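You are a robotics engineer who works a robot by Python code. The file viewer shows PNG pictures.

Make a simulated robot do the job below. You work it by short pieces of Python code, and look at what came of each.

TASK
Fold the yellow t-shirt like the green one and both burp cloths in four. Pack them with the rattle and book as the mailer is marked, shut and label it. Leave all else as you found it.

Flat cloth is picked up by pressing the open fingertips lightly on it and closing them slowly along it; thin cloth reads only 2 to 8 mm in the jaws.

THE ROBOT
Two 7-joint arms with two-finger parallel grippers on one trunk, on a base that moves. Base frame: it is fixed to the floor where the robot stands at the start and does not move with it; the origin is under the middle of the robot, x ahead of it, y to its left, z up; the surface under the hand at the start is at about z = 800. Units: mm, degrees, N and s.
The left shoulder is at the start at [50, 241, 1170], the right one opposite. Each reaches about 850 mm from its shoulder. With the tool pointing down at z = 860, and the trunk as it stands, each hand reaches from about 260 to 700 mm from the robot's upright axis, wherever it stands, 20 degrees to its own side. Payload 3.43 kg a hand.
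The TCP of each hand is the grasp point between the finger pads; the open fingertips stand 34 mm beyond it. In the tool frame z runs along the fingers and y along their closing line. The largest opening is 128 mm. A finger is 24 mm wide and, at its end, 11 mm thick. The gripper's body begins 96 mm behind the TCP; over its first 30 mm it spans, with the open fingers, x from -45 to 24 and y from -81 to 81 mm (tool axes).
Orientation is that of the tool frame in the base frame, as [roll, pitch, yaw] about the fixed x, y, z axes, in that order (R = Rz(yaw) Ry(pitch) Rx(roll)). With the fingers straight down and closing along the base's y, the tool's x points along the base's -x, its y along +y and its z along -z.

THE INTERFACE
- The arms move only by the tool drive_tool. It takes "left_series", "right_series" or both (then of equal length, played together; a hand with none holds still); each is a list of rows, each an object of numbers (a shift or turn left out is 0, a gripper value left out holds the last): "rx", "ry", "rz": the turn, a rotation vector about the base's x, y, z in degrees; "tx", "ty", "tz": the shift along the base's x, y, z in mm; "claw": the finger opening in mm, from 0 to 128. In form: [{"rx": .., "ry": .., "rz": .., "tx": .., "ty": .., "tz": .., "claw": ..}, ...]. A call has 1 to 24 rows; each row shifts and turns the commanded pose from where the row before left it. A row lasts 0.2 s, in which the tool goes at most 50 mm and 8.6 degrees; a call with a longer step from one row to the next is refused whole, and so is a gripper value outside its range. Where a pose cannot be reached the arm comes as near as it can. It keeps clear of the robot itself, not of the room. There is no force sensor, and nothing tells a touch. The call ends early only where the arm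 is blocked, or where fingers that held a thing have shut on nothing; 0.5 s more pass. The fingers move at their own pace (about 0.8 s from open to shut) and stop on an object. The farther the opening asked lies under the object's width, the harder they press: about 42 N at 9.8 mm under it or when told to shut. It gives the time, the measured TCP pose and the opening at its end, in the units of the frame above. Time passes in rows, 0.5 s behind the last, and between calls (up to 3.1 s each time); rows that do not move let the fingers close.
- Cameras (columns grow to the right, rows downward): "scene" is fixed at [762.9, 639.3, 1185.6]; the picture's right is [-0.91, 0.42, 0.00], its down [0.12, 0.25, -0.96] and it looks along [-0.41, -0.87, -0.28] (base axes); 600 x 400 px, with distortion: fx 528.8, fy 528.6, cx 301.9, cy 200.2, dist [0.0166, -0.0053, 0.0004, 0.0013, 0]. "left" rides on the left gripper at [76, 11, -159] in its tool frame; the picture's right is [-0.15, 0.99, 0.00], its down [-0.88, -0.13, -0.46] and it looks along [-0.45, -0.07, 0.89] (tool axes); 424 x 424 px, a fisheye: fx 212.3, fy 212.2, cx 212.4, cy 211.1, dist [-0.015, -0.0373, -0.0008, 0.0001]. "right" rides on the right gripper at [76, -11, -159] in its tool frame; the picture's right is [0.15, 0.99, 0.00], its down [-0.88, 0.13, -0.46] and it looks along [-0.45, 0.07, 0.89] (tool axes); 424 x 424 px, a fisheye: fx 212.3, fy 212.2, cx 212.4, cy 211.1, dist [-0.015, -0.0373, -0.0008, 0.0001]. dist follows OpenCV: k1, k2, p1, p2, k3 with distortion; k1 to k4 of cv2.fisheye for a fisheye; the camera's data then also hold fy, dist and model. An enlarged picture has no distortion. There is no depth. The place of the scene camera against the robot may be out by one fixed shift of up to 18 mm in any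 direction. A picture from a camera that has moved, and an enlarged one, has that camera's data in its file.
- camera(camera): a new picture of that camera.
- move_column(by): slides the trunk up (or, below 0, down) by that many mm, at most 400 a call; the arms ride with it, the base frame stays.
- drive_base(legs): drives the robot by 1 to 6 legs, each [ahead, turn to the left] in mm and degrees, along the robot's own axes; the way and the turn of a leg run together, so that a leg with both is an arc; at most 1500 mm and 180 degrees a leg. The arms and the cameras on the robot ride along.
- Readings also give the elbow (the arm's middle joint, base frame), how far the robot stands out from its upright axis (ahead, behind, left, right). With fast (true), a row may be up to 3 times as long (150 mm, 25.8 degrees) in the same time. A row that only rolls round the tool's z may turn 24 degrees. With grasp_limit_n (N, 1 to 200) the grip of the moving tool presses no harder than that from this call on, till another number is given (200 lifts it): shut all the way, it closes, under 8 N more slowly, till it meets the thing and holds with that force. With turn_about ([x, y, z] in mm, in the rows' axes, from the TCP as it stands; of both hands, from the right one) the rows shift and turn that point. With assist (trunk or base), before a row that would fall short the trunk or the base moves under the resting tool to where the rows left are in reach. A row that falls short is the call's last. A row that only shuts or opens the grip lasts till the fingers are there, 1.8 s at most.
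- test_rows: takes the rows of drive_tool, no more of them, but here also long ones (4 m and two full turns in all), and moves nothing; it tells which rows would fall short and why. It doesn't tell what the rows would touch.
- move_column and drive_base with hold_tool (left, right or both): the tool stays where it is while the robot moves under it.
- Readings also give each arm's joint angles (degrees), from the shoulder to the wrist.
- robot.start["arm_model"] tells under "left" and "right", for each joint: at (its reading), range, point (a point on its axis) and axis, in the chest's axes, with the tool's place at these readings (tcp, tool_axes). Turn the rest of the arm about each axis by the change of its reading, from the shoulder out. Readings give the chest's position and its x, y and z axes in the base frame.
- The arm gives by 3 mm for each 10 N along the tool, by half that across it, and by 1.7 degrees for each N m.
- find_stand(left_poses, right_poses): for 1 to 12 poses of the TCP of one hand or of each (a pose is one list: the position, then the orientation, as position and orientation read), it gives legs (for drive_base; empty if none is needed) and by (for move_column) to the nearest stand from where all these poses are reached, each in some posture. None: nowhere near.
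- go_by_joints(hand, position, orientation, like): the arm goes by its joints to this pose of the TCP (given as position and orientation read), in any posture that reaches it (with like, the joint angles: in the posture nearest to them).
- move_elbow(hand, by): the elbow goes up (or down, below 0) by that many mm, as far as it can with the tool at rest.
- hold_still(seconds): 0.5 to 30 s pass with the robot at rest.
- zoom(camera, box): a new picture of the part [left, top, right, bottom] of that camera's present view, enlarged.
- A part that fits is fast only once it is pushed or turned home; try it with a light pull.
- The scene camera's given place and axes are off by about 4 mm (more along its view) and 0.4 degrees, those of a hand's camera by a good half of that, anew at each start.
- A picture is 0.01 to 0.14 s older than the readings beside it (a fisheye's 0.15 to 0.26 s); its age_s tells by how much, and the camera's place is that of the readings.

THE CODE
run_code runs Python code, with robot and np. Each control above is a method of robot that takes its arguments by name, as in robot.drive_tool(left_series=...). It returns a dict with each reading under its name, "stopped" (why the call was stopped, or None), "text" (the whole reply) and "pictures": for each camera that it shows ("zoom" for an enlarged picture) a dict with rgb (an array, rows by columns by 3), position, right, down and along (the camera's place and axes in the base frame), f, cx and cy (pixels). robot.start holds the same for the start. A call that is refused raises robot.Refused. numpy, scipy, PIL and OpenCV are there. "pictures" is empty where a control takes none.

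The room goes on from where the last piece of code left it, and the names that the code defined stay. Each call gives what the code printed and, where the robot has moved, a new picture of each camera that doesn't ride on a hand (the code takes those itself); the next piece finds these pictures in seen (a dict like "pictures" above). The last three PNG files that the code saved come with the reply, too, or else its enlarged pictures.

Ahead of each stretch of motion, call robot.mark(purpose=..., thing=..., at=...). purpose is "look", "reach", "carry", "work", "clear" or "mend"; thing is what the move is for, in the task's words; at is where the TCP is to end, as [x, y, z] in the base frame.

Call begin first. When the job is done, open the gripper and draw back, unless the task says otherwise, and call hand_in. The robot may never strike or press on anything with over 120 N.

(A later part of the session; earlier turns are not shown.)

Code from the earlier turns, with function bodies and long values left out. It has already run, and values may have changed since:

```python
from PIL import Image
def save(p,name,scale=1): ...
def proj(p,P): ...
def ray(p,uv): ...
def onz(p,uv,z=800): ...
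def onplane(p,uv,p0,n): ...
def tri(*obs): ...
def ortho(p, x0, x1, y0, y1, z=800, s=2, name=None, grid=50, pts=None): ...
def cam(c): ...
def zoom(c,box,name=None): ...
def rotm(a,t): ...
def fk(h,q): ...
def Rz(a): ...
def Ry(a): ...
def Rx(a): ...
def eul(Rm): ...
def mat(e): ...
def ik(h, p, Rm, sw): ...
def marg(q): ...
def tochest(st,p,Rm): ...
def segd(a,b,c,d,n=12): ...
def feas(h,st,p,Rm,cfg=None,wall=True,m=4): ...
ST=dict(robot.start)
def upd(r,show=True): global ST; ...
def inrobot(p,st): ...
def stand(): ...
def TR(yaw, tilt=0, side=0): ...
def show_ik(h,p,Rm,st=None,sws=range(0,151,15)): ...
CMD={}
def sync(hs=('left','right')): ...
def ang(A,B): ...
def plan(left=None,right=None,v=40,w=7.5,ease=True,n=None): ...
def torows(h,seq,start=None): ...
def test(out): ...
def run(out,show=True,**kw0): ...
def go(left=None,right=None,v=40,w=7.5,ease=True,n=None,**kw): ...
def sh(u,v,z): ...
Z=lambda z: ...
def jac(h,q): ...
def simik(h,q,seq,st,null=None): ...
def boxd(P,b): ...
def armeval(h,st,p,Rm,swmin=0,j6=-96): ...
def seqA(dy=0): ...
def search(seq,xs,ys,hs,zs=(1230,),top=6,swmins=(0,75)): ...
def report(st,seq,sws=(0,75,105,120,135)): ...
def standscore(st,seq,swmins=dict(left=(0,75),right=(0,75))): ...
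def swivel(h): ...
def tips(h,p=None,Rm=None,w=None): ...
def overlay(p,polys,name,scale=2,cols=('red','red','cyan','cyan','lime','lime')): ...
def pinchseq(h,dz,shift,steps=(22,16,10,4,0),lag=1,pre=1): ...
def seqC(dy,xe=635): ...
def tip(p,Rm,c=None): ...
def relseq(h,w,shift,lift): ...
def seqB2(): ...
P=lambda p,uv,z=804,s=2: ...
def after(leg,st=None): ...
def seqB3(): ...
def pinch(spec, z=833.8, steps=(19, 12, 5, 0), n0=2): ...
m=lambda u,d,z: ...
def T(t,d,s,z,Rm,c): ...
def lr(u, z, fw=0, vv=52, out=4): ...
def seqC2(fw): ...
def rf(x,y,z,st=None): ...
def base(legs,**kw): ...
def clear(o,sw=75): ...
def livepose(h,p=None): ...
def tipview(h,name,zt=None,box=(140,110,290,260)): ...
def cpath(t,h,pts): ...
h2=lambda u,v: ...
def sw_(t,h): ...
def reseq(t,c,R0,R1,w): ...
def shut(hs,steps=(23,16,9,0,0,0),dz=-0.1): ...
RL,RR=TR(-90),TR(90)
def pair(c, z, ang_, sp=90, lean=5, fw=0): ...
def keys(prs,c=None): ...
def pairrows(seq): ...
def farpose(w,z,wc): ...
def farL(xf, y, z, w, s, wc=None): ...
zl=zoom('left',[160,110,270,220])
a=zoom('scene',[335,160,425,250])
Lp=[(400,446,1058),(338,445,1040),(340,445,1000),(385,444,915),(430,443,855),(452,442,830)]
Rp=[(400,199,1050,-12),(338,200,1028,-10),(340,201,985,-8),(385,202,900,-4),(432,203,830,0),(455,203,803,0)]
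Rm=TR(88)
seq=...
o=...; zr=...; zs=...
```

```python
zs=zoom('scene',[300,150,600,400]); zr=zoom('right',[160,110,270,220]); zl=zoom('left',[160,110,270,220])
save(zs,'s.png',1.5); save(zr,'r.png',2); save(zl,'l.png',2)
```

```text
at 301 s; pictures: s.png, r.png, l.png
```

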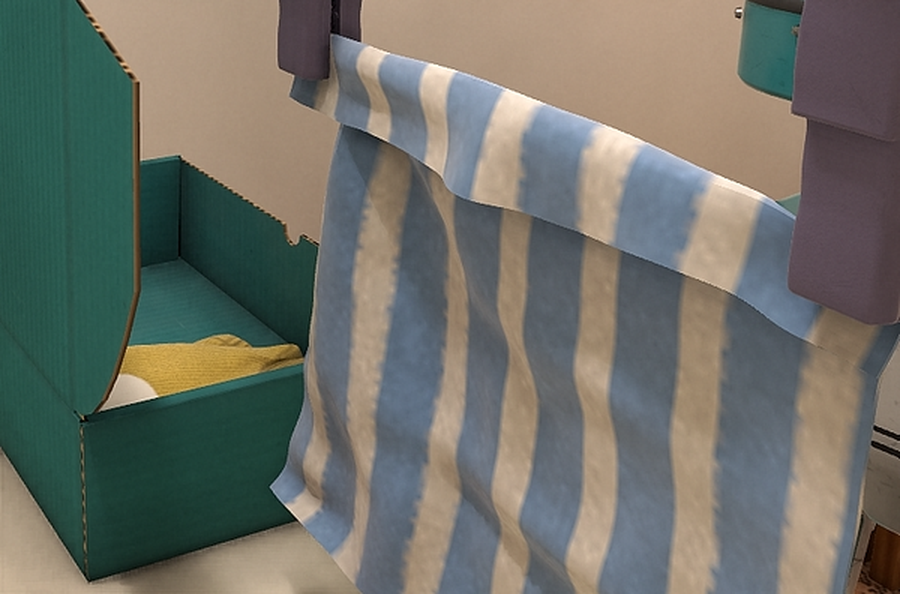

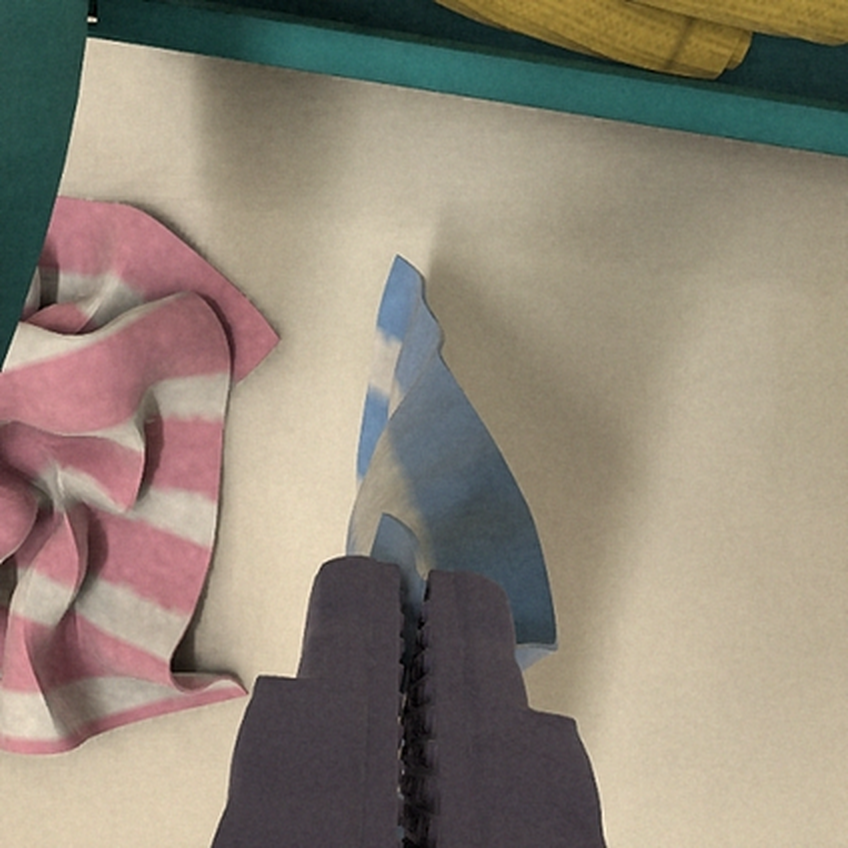

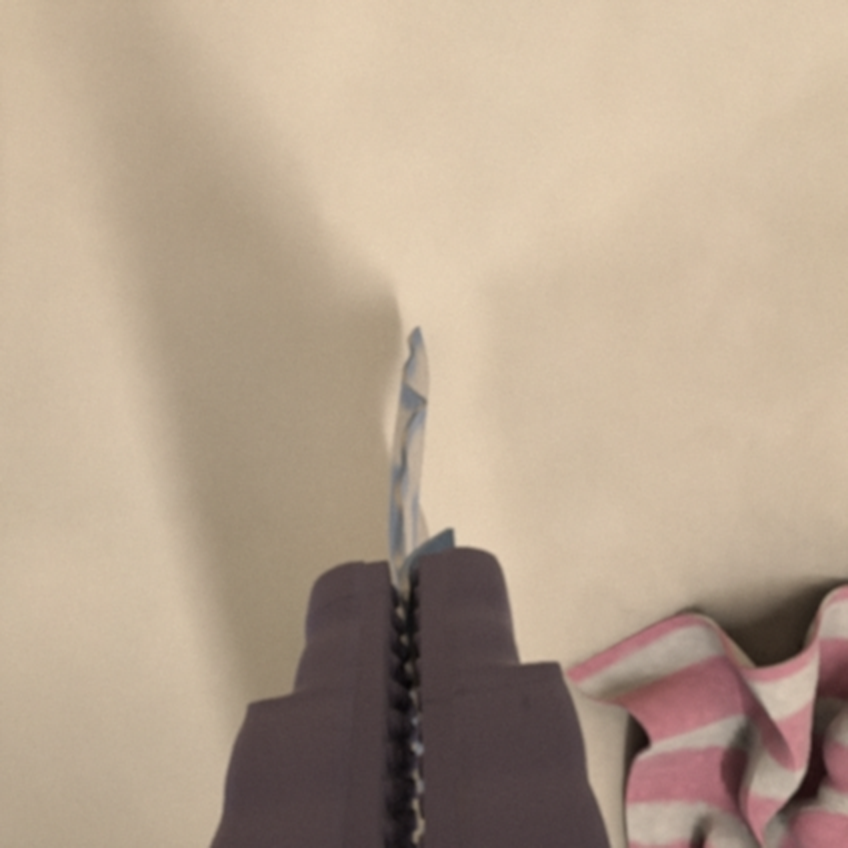

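```python
path=[(478,1034),(450,1016),(422,1002),(385,982),(335,940),(302,890)]
RR2=TR(90,-10)
o=plan(left=[tip((x,446,z),RL) for x,z in path],right=[tip((x,199,z-4),RR2) for x,z in path],v=24)
clear(o)
if test(o):
    robot.mark(purpose='work',thing='blue burp cloth',at=[302,322,924])
    run(o)
    L=cam('left'); R_=cam('right')
    ortho(L,260,560,130,520,802,2,'l.png'); ortho(R_,260,560,130,520,802,2,'r.png'); save(zoom('scene',[340,250,600,400]),'s.png',1.5)
```

```text
left [134, 123, 107, 93, 81, 71, 63, 56, 50, 49, 46, 45] frame
right [121, 121, 126, 134, 142, 148, 145, 133, 130, 124, 124, 124] lid
12 rows: every row is in reach
stopped: None t 303.6
L [302.2, 444.7, 924.4] [-179.8, -0.1, 90.1] w 2.6 E [144.0, 698.0, 1186.0] q [78, 53, -90, 124, 79, -86, -28]
R [302.1, 205.1, 920.0] [-179.8, -9.8, -90.0] w 2.6 E [385.0, -32.0, 1233.0] q [92, 12, -106, 112, 89, -84, 20]
base [-16.9, 188.5, 10.1] chest [-17.5, 186.3, 1227.3] out [430.0, 280.0, 530.0, 350.0]
left meas-cmd [ 0.2 -1.3  0.4] 0.2
right meas-cmd [0.1 0.2 0.5] 0.3
at 304 s; pictures: scene, l.png, r.png, s.png
```

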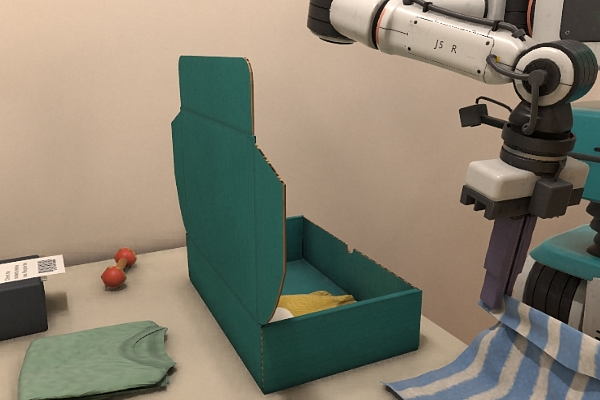

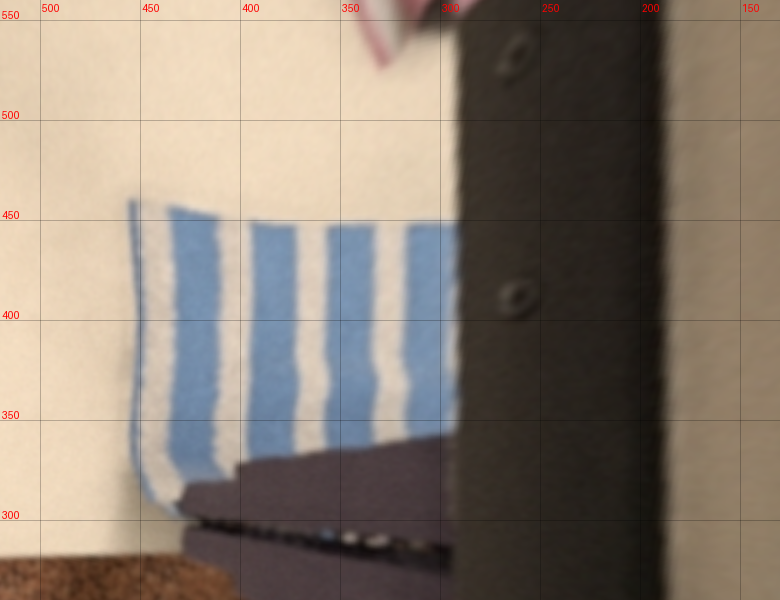

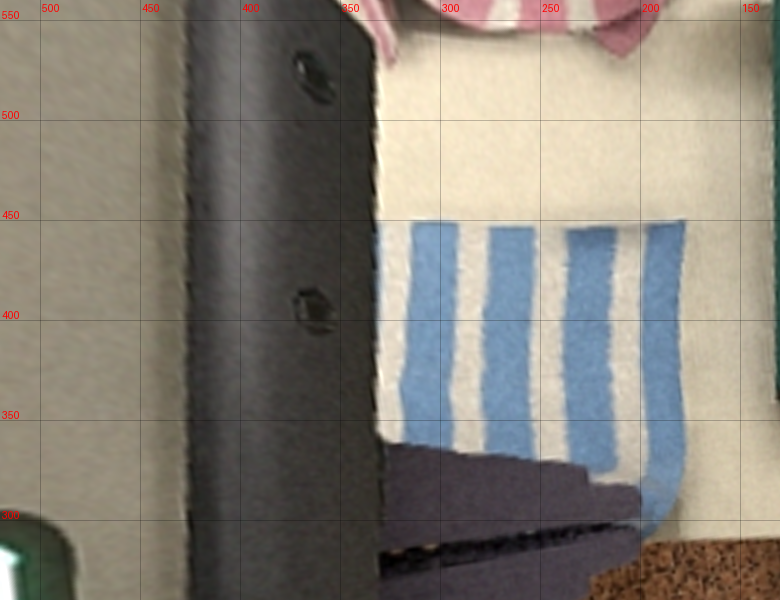

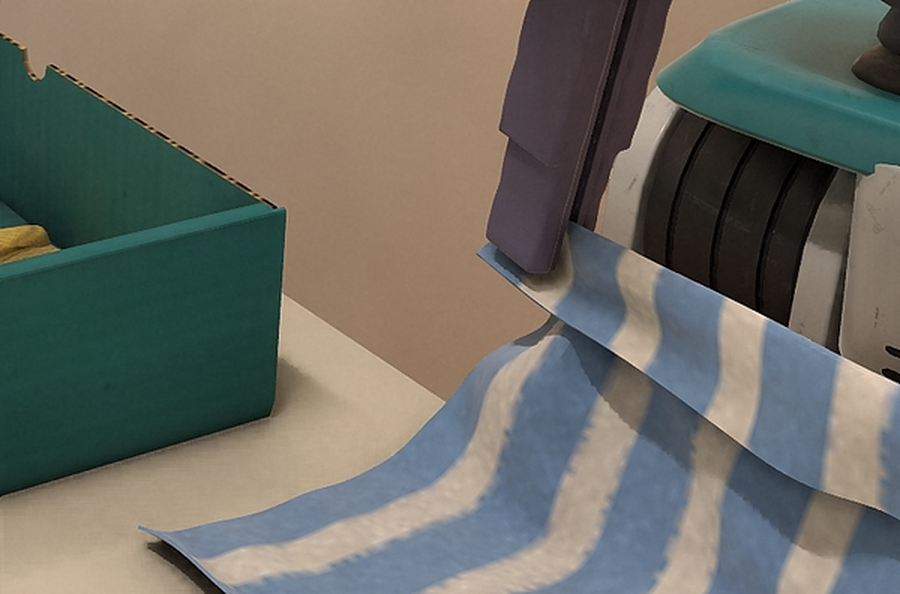

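```python
def fwd(h,a,t=0): return Ry(-a)@(TR(-90,t) if h=='left' else TR(90,t))
Lp=[(340,885,8),(385,862,20),(403,838,27),(403,814,24),(402,803,0)]
Rp=[(336,881,8,-9),(378,858,20,-7),(396,836,27,-4),(396,814,24,-1),(395,803,0,0)]
o=plan(left=[tip((x,444,z),fwd('left',a)) for x,z,a in Lp],right=[tip((x,197.5,z),fwd('right',a,t)) for x,z,a,t in Rp],v=[24,24,20,14,10],w=7)
clear(o)
if test(o):
    robot.mark(purpose='work',thing='blue burp cloth',at=[399,321,837])
    run(o)
    zl=tipview('left','l.png',None,box=(140,120,290,270)); zr=tipview('right','r.png',None,box=(140,120,290,270)); save(zoom('scene',[360,320,520,400]),'s.png',1.5)
```

```text
left [45, 51, 52, 52, 53, 56, 60, 67, 77, 90, 98] frame
right [124, 124, 126, 128, 131, 148, 161, 160, 159, 142, 125] lid
11 rows: every row is in reach
stopped: None t 306.3
L [402.3, 443.4, 838.3] [-179.7, 0.2, 90.0] w 2.6 E [198.0, 649.0, 1153.0] q [73, 38, -95, 95, 75, -76, -41]
R [395.4, 198.2, 838.6] [-179.9, -0.1, -90.0] w 2.6 E [382.0, -72.0, 1206.0] q [87, 19, -115, 98, 83, -64, 2]
base [-16.9, 188.5, 10.1] chest [-17.6, 186.4, 1229.1] out [530.0, 280.0, 480.0, 390.0]
left meas-cmd [ 0.3 -0.6  1.3] 0.4
right meas-cmd [0.4 0.7 1.6] 0.1
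at 306 s; pictures: scene, l.png, r.png, s.png
```

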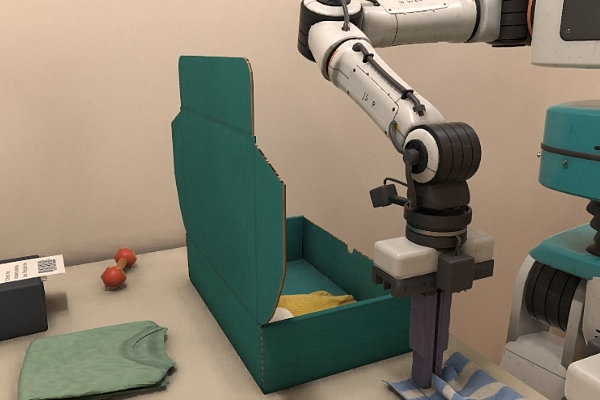

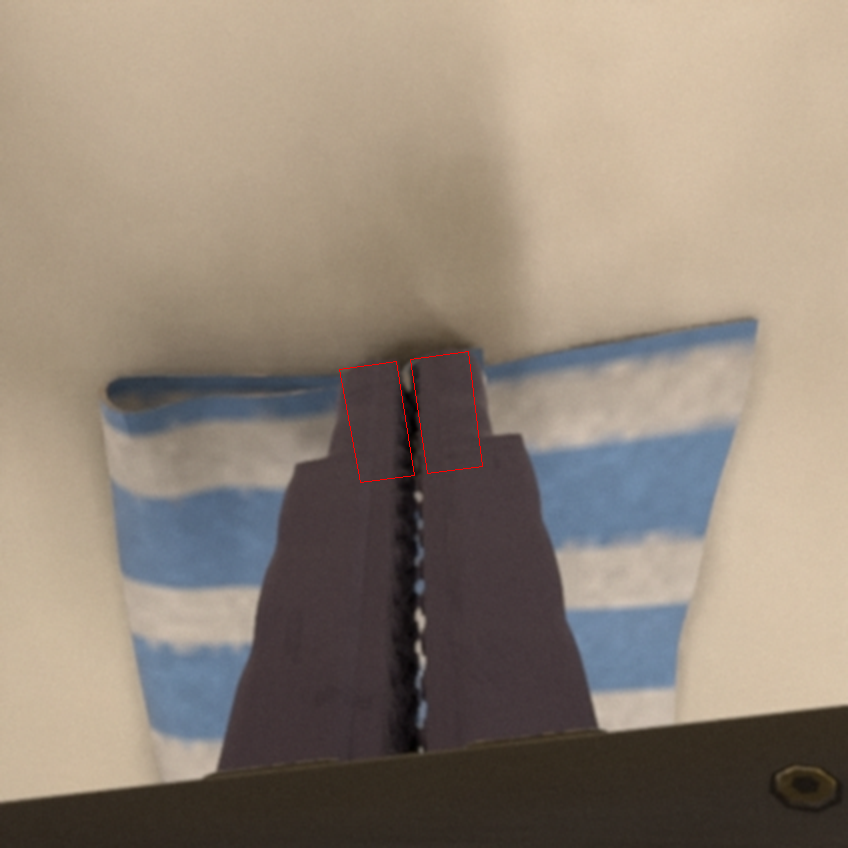

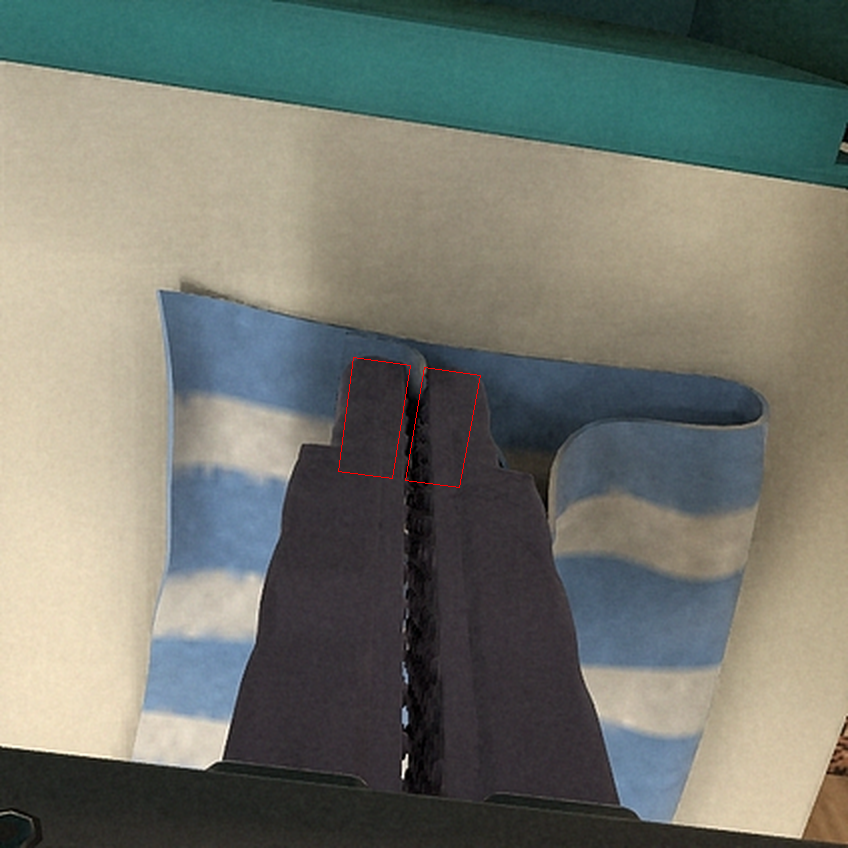

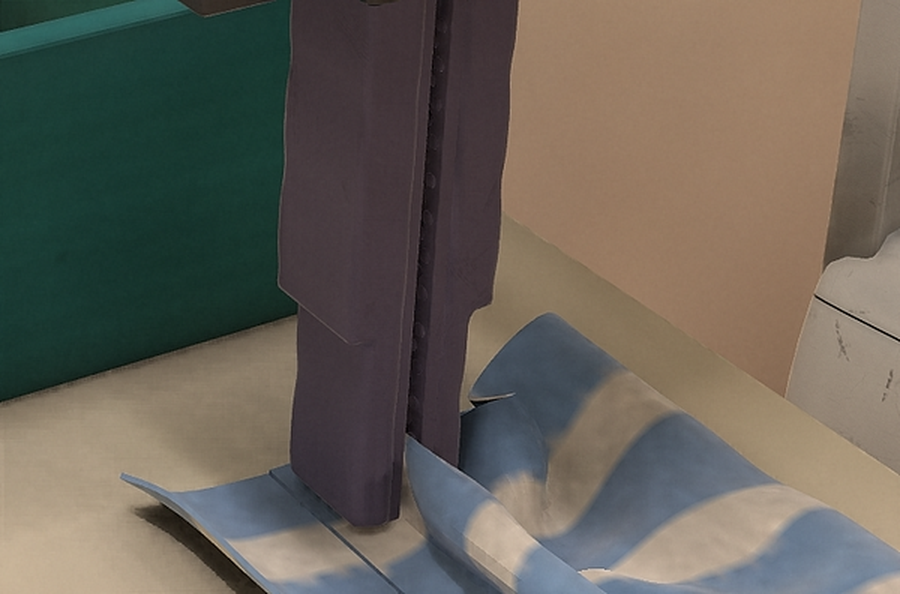

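```python
def farH(h,xf,y,z,w,s,wc=None):
    # xf: inner face of the far finger; s: lean that lifts the near finger
    return tip((xf-w/2,y,z+(w/2+5.5)*np.sin(np.radians(s))),fwd(h,-s),w if wc is None else wc)
robot.mark(purpose='work',thing='blue burp cloth',at=[420,321,836])
o={}
for h,y,x0,x1 in(('left',444,403.5,447),('right',197.5,396.5,439)):
    seq=[]
    for w,wc,f,s,z in[(3,12,0.02,0,801.8),(11,22,0.2,0,801.4),(21,32,0.42,0.5,801.2),(31,42,0.66,1.5,801.2),(41,44,0.88,3,801.2),(44,44,1,3.5,801.3),(44,44,1,3.5,803),(44,44,1,3,820)]:
        seq.append(farH(h,x0+(x1-x0)*f,y,z,w,s,wc))
    o[h]=seq
run(o,show=False)
robot.mark(purpose='clear',thing='blue burp cloth',at=[400,321,925])
o=plan(left=[tip((395,425,890),TR(-72),60)],right=[tip((420,217,890),TR(108),60)],v=32)
if test(o): run(o)
L=cam('left'); R_=cam('right')
ortho(L,260,560,130,520,805,2,'l.png'); ortho(R_,260,560,130,520,805,2,'r.png'); save(zoom('scene',[360,320,560,400]),'s.png',1.5)
```

```text
4 rows: every row is in reach
stopped: None t 309.7
L [395.1, 424.9, 924.4] [180.0, 0.2, 108.0] w 59.8 E [202.0, 655.0, 1186.0] q [81, 40, -90, 103, 82, -85, -18]
R [420.8, 217.0, 925.6] [-180.0, -0.2, -71.7] w 59.8 E [383.0, -67.0, 1250.0] q [95, 18, -109, 96, 93, -73, -22]
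base [-16.9, 188.5, 10.1] chest [-17.5, 186.4, 1227.9] out [520.0, 280.0, 480.0, 380.0]
left meas-cmd [ 0.1 -0.1  0.4] 0.2
right meas-cmd [0.8 0.  1.6] 0.4
at 310 s; pictures: scene, l.png, r.png, s.png
```

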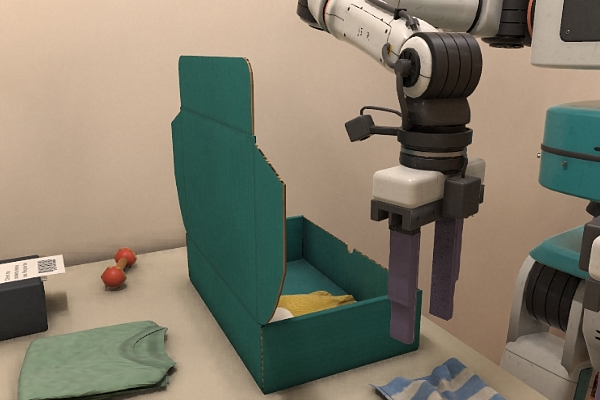

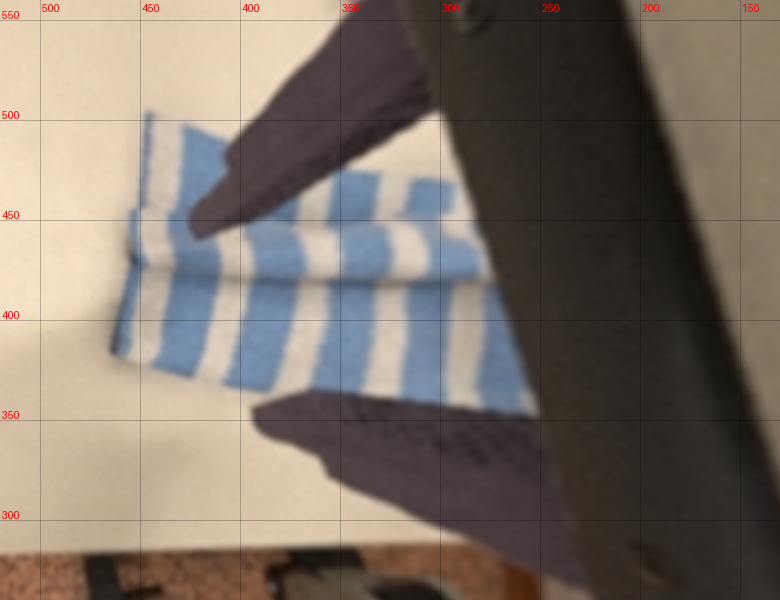

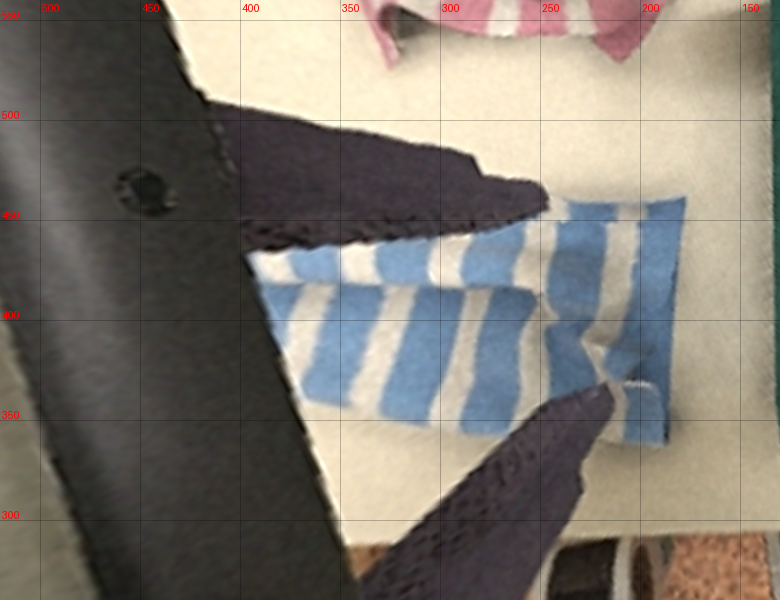

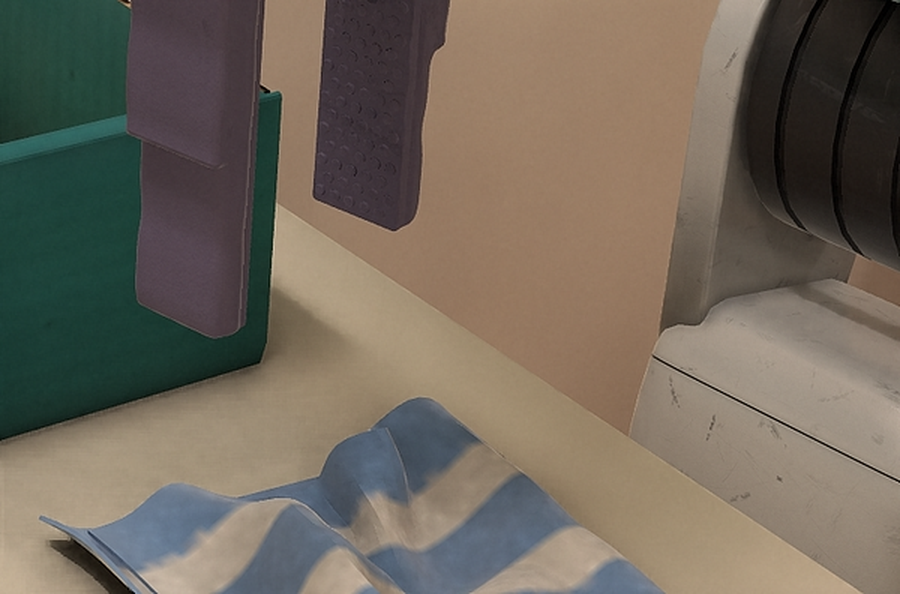

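```python
zl=zoom('left',[190,130,300,240]); zr=zoom('right',[165,130,275,240]); save(zl,'l.png',2); save(zr,'r.png',2)
```

```text
at 310 s; pictures: l.png, r.png
```

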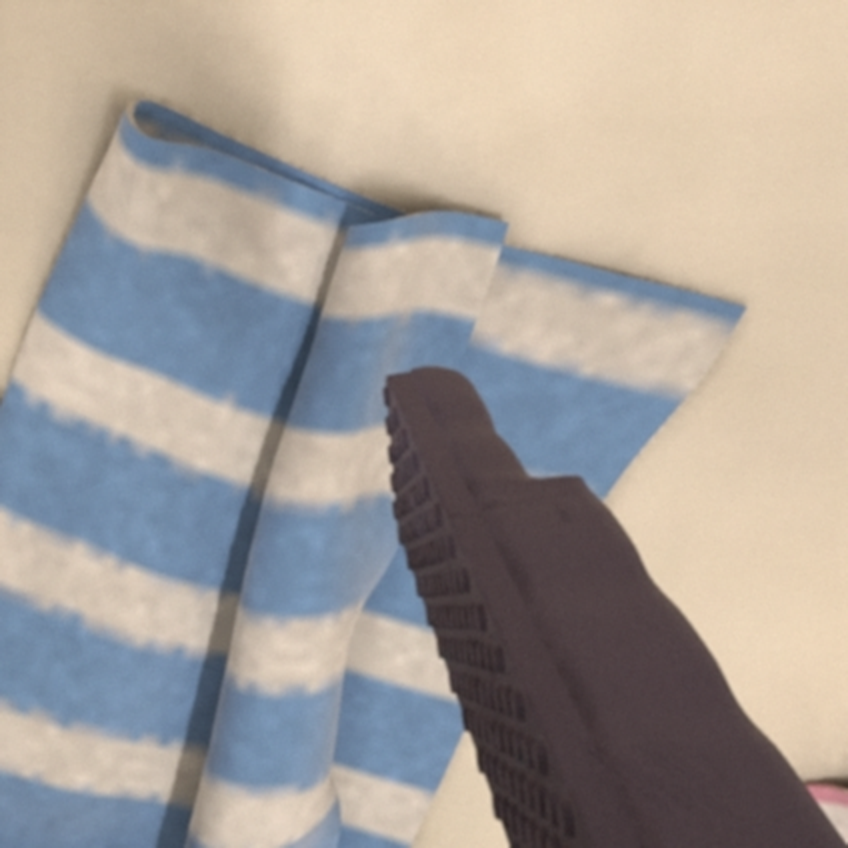

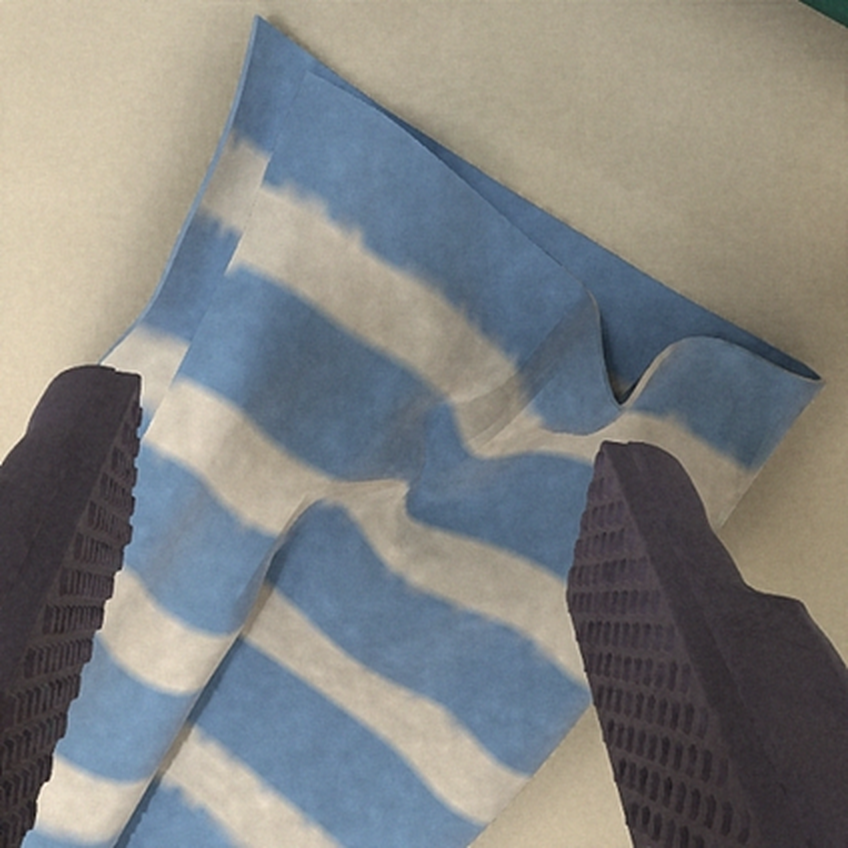

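```python
print(P(zl,(507,222),808),P(zl,(130,105),805),P(zl,(745,306),802),P(zr,(308,72),804),P(zr,(822,378),805),P(zr,(258,15),808))
def nearH(h,xn,y,z,w,s,wc=None):
    # xn: inner face of the near finger; s>0 lifts the far finger
    return tip((xn+w/2,y,z),fwd(h,s),w if wc is None else wc)
robot.mark(purpose='mend',thing='blue burp cloth',at=[425,438,836])
o=plan(left=[nearH('left',403,436,835,42,1),nearH('left',403,438,808,42,1.2)],right=[nearH('right',354,204,835,83,0),nearH('right',354,202,808,83,0)],v=[30,20])
for h,xn,y,ws,ss in(('left',403,438,[42,42,49,56,63,70],[1.2,1.2,1.1,0.9,0.6,0.3]),('right',354,202,[83,83,86,90,94,97],[0]*6)):
    o[h]+=[nearH(h,xn,y,z,w,s) for w,s,z in zip(ws,ss,[800,799,798.8,798.6,798.5,798.4])]
clear(o)
if test(o):
    run(o)
    zl=tipview('left','l.png',None,box=(130,110,300,280)); zr=tipview('right','r.png',None,box=(130,110,300,280))
```

```text
[455.2 455.2 808. ] [383.2 463.4 805. ] [506.6 446.3 802. ] [448.9 181.2 804. ] [336.6 186.7 805. ] [460.7 176.3 808. ]
left [96, 101, 104, 106, 107, 109, 109, 111, 114, 116, 119] frame
right [119, 127, 127, 125, 125, 124, 124, 123, 121, 119, 118] flap
11 rows: every row is in reach
stopped: None t 312.3
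L [437.4, 437.1, 836.3] [179.9, -0.3, 90.0] w 69.8 E [219.0, 626.0, 1151.0] q [74, 33, -95, 85, 77, -76, -45]
R [401.8, 202.9, 836.7] [180.0, 0.1, -89.9] w 97.0 E [383.0, -67.0, 1204.0] q [87, 18, -115, 96, 84, -64, 0]
base [-16.9, 188.5, 10.1] chest [-18.9, 185.9, 1228.4] out [560.0, 280.0, 460.0, 380.0]
left meas-cmd [-0.4 -0.9  3.9] 0.4
right meas-cmd [-0.7  0.9  4.3] 0.1
at 312 s; pictures: scene, l.png, r.png
```

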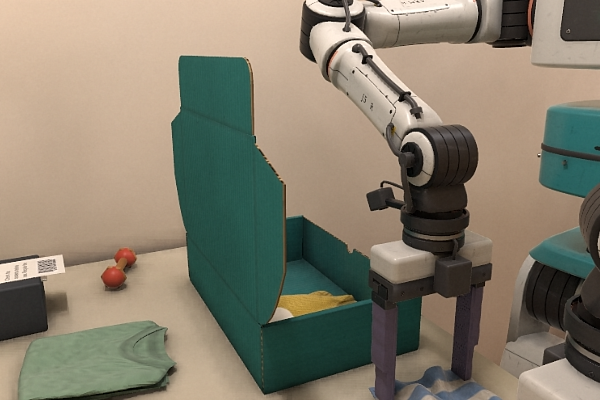

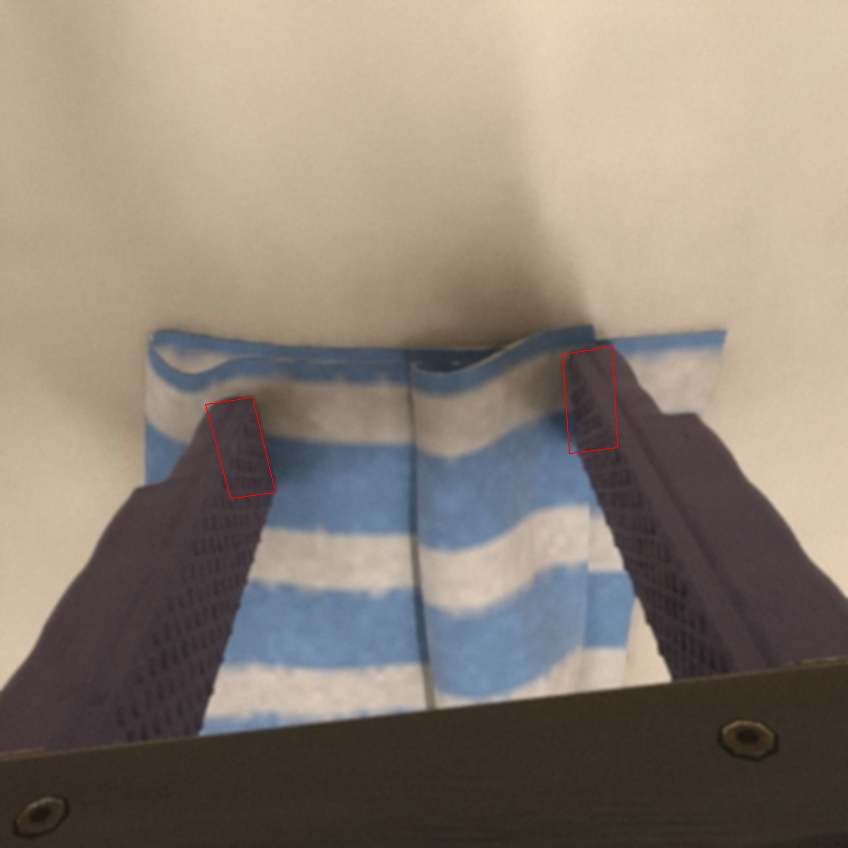

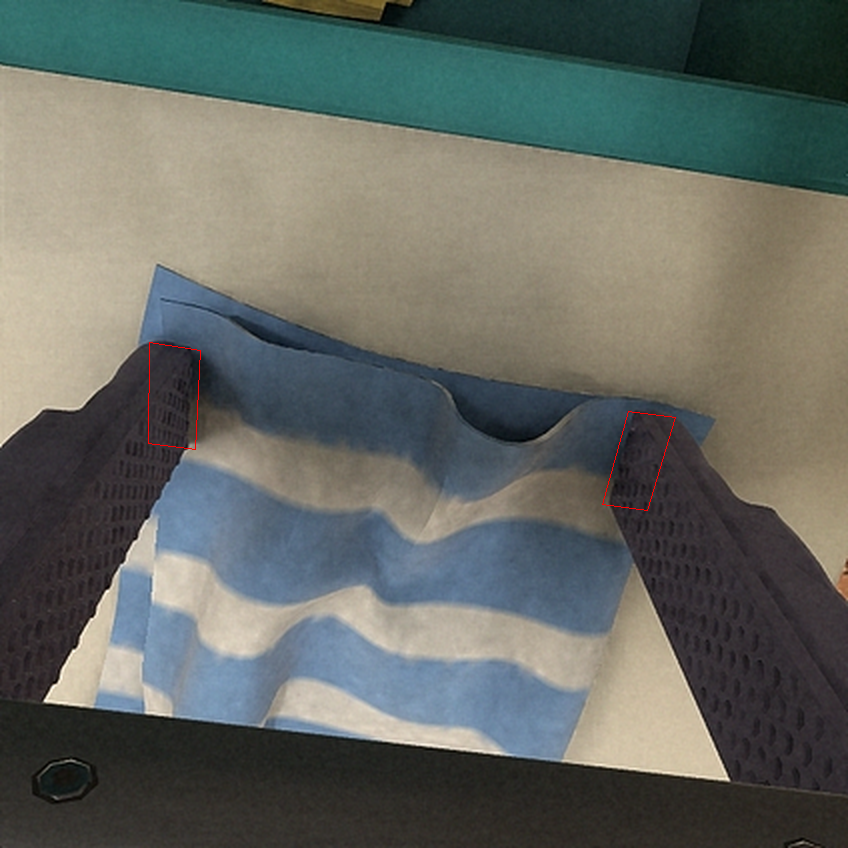

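```python
o={'left':[nearH('left',403,438,z,w,s) for w,s,z in zip([77,84,91,97,100,100],[0,-0.2,-0.3,-0.3,-0.3,-0.2],[798.4,798.4,798.4,798.4,798.5,798.7])],
   'right':[nearH('right',354,201.5,z,w,0) for w,z in zip([100,104,104,104,104,104],[798.4,798.5,798.7,798.9,799,799.2])]}
run(o)
zl=tipview('left','l.png',None,box=(120,100,310,290)); zr=tipview('right','r.png',None,box=(130,110,300,280))
```

```text
stopped: None t 313.7
L [453.6, 436.7, 836.5] [-179.9, -0.1, 89.8] w 99.8 E [227.0, 616.0, 1150.0] q [74, 30, -94, 81, 78, -76, -48]
R [405.9, 202.1, 836.8] [-179.9, 0.3, -90.0] w 104.0 E [383.0, -68.0, 1204.0] q [87, 18, -115, 95, 84, -64, -1]
base [-16.9, 188.5, 10.1] chest [-18.4, 186.1, 1228.3] out [580.0, 280.0, 440.0, 390.0]
left meas-cmd [ 0.5 -1.3  3.8] 0.2
right meas-cmd [-0.1  0.6  3.6] 0.3
at 314 s; pictures: scene, l.png, r.png
```

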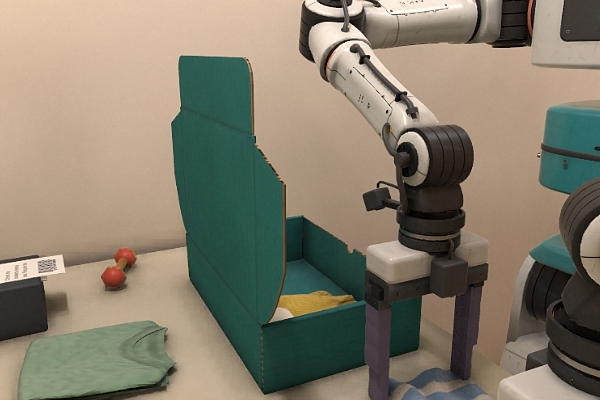

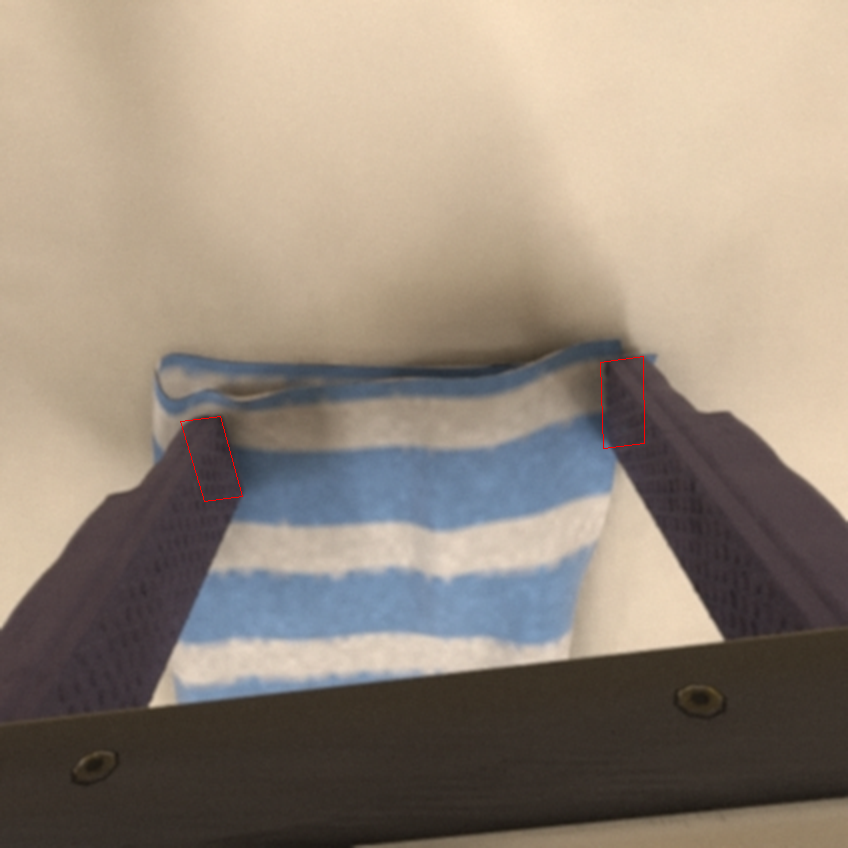

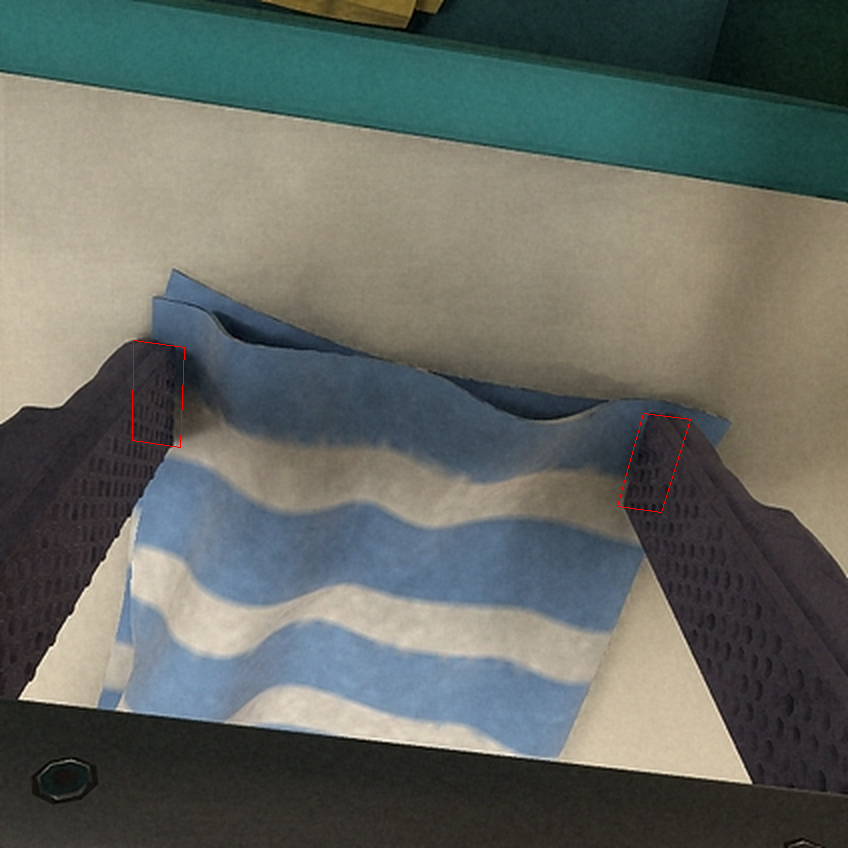

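```python
robot.mark(purpose='reach',thing='blue burp cloth',at=[416,321,872])
prs=[pair((420,320),860,22,sp=185,lean=1),pair((416,320),866,55,sp=125,lean=2),pair((415,321),838,81,sp=92,lean=2)]
k=keys(prs,60)
k['left']=[(CMD['left'][0]+Z(25),CMD['left'][1],100)]+k['left']; k['right']=[(CMD['right'][0]+Z(25),CMD['right'][1],104)]+k['right']
o=plan(**k,v=[22,35,35,30],w=8.3)
clear(o)
if test(o):
    run(o)
    zl=tipview('left','l.png',805,box=(100,90,330,300)); zr=tipview('right','r.png',805,box=(100,90,330,300))
    L=cam('left'); R_=cam('right')
    ortho(L,300,530,150,500,805,2,'a.png'); ortho(R_,300,530,150,500,805,2,'b.png')
    Image.fromarray(np.vstack([np.array(Image.open('a.png')),np.array(Image.open('b.png'))])).save('o.png')
    Image.open('l.png').save('l.png');Image.open('r.png').save('r.png')
```

```text
left [128, 123, 109, 99, 100, 104, 109, 116, 123, 131, 140, 145] frame
right [114, 114, 97, 79, 73, 71, 72, 74, 78, 79, 80, 81] flap
12 rows: every row is in reach
stopped: None t 316.5
L [369.2, 327.7, 872.5] [179.8, 1.7, 170.9] w 60.2 E [234.0, 599.0, 1135.0] q [71, 27, -90, 104, 70, -86, 59]
R [462.7, 313.8, 873.4] [179.8, 2.1, -9.0] w 60.2 E [371.0, 43.0, 1194.0] q [85, -2, -106, 61, 95, -74, -98]
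base [-16.9, 188.5, 10.1] chest [-17.4, 186.4, 1228.7] out [600.0, 280.0, 420.0, 290.0]
left meas-cmd [ 0.8 -0.7  0.5] 0.4
right meas-cmd [1.1 0.2 1.4] 0.2
at 317 s; pictures: scene, o.png, l.png, r.png
```

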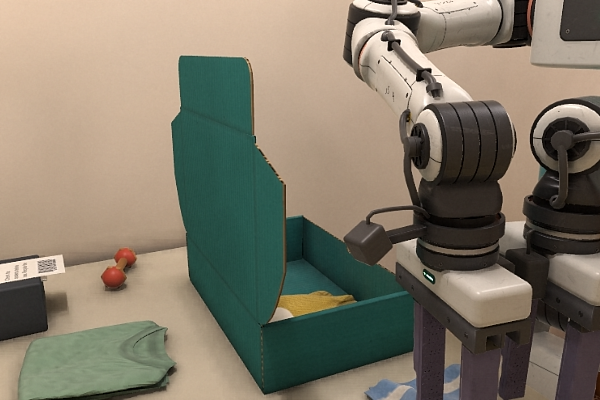

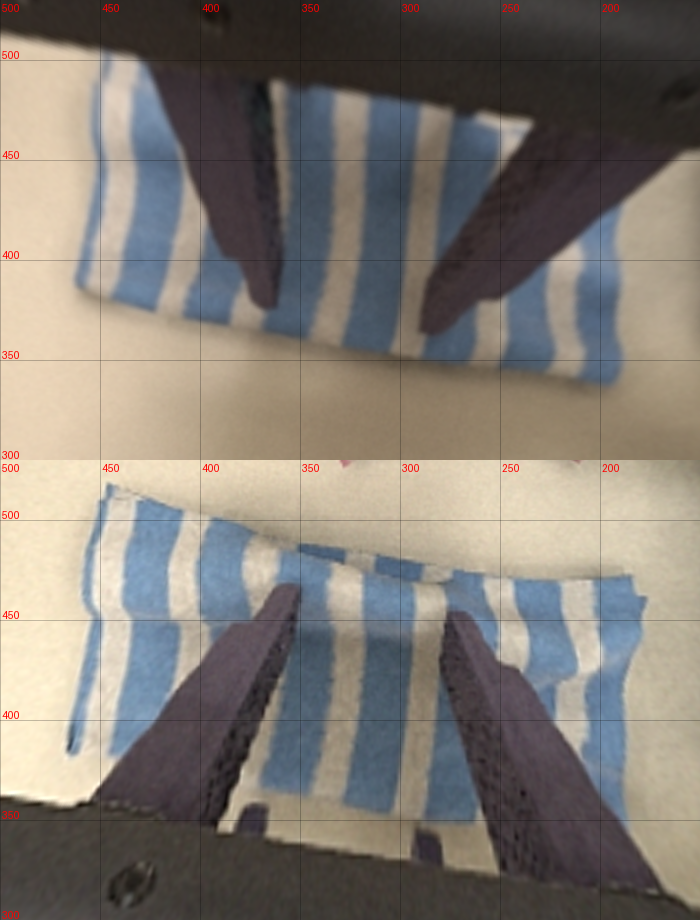

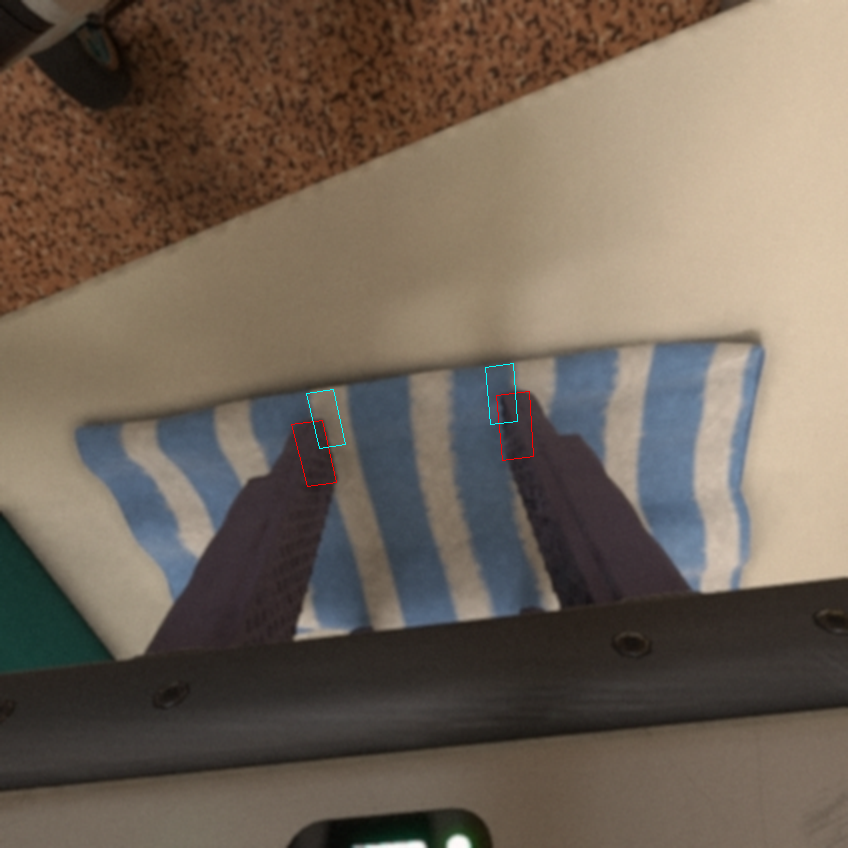

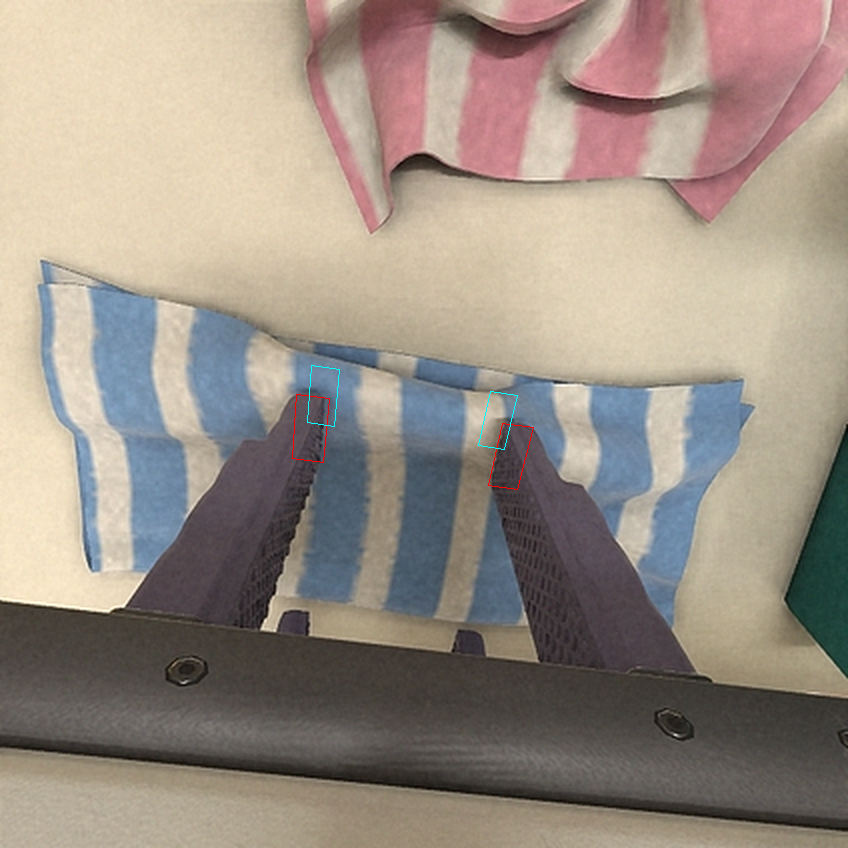

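```python
C=(414.5,321.5)
seq=[(pair(C,818,81,92,2),60),(pair(C,804,81,91,2),60)]+[(pair(C,z,81,91,2),c) for z,c in[(798.2,60),(797.9,51),(797.8,42),(797.7,33),(797.8,24),(797.9,15),(798,7),(798.3,0),(799.5,0),(801.5,0),(803.5,0),(805,0),(806,0)]]
o=pairrows(seq)
if test(o):
    robot.mark(purpose='reach',thing='blue burp cloth',at=[415,321,834])
    run(o)
    zl=tipview('left','l.png',None,box=(160,130,270,240)); zr=tipview('right','r.png',None,box=(160,130,270,240)); R_=cam('right'); save(R_,'rr.png',2)
```

```text
15 rows: every row is in reach
stopped: stopped in row 8 (right hand): the held thing left the tool; the commanded pose is now the measured one t 325.4
L [369.5, 327.6, 836.6] [179.9, 2.5, 170.7] w 15.4 E [229.0, 596.0, 1117.0] q [67, 26, -92, 102, 65, -82, 58]
R [461.7, 315.4, 838.2] [-179.4, 1.7, -8.6] w 13.4 E [366.0, 47.0, 1171.0] q [80, -3, -107, 58, 92, -71, -99]
base [-16.9, 188.5, 10.1] chest [-18.0, 186.2, 1228.5] out [600.0, 280.0, 420.0, 300.0]
t: 325.4
left_position: [369.5, 327.6, 836.6]
left_orientation: [179.9, 2.5, 170.7]
left_width: 15.4
left_joint angles: [67.2, 26.2, -91.8, 102.0, 65.2, -81.7, 58.4]
left_elbow: [229.0, 596.0, 1117.0]
right_position: [461.7, 315.4, 838.2]
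right_orientation: [-179.4, 1.7, -8.6]
right_width: 13.4
right_joint angles: [80.4, -3.2, -106.9, 58.3, 92.1, -70.7, -99.0]
right_elbow: [366.0, 47.0, 1171.0]
left joints allow a turn about the tool's z of: [140.0, -150.0]
right joints allow a turn about the tool's z of: [160.0, -70.0]
trunk travel left (down, up): [-400.0, 1.0]
robot x, y, heading: [-16.9, 188.5, 10.1]
stands out: [600.0, 280.0, 420.0, 300.0]
chest position: [-18.0, 186.2, 1228.5]
chest axes: [[0.9845, 0.1755, 0.0005], [-0.1755, 0.9845, 0.0001], [-0.0005, -0.0002, 1.0]]
stopped in row 8 (right hand): the held thing left the tool; the commanded pose is now the measured one
left meas-cmd [ 1.1 -1.2 -3.4] 0.6
right meas-cmd [ 1.1  1.2 -1.8] 0.8
at 325 s; pictures: scene, l.png, r.png, rr.png
```

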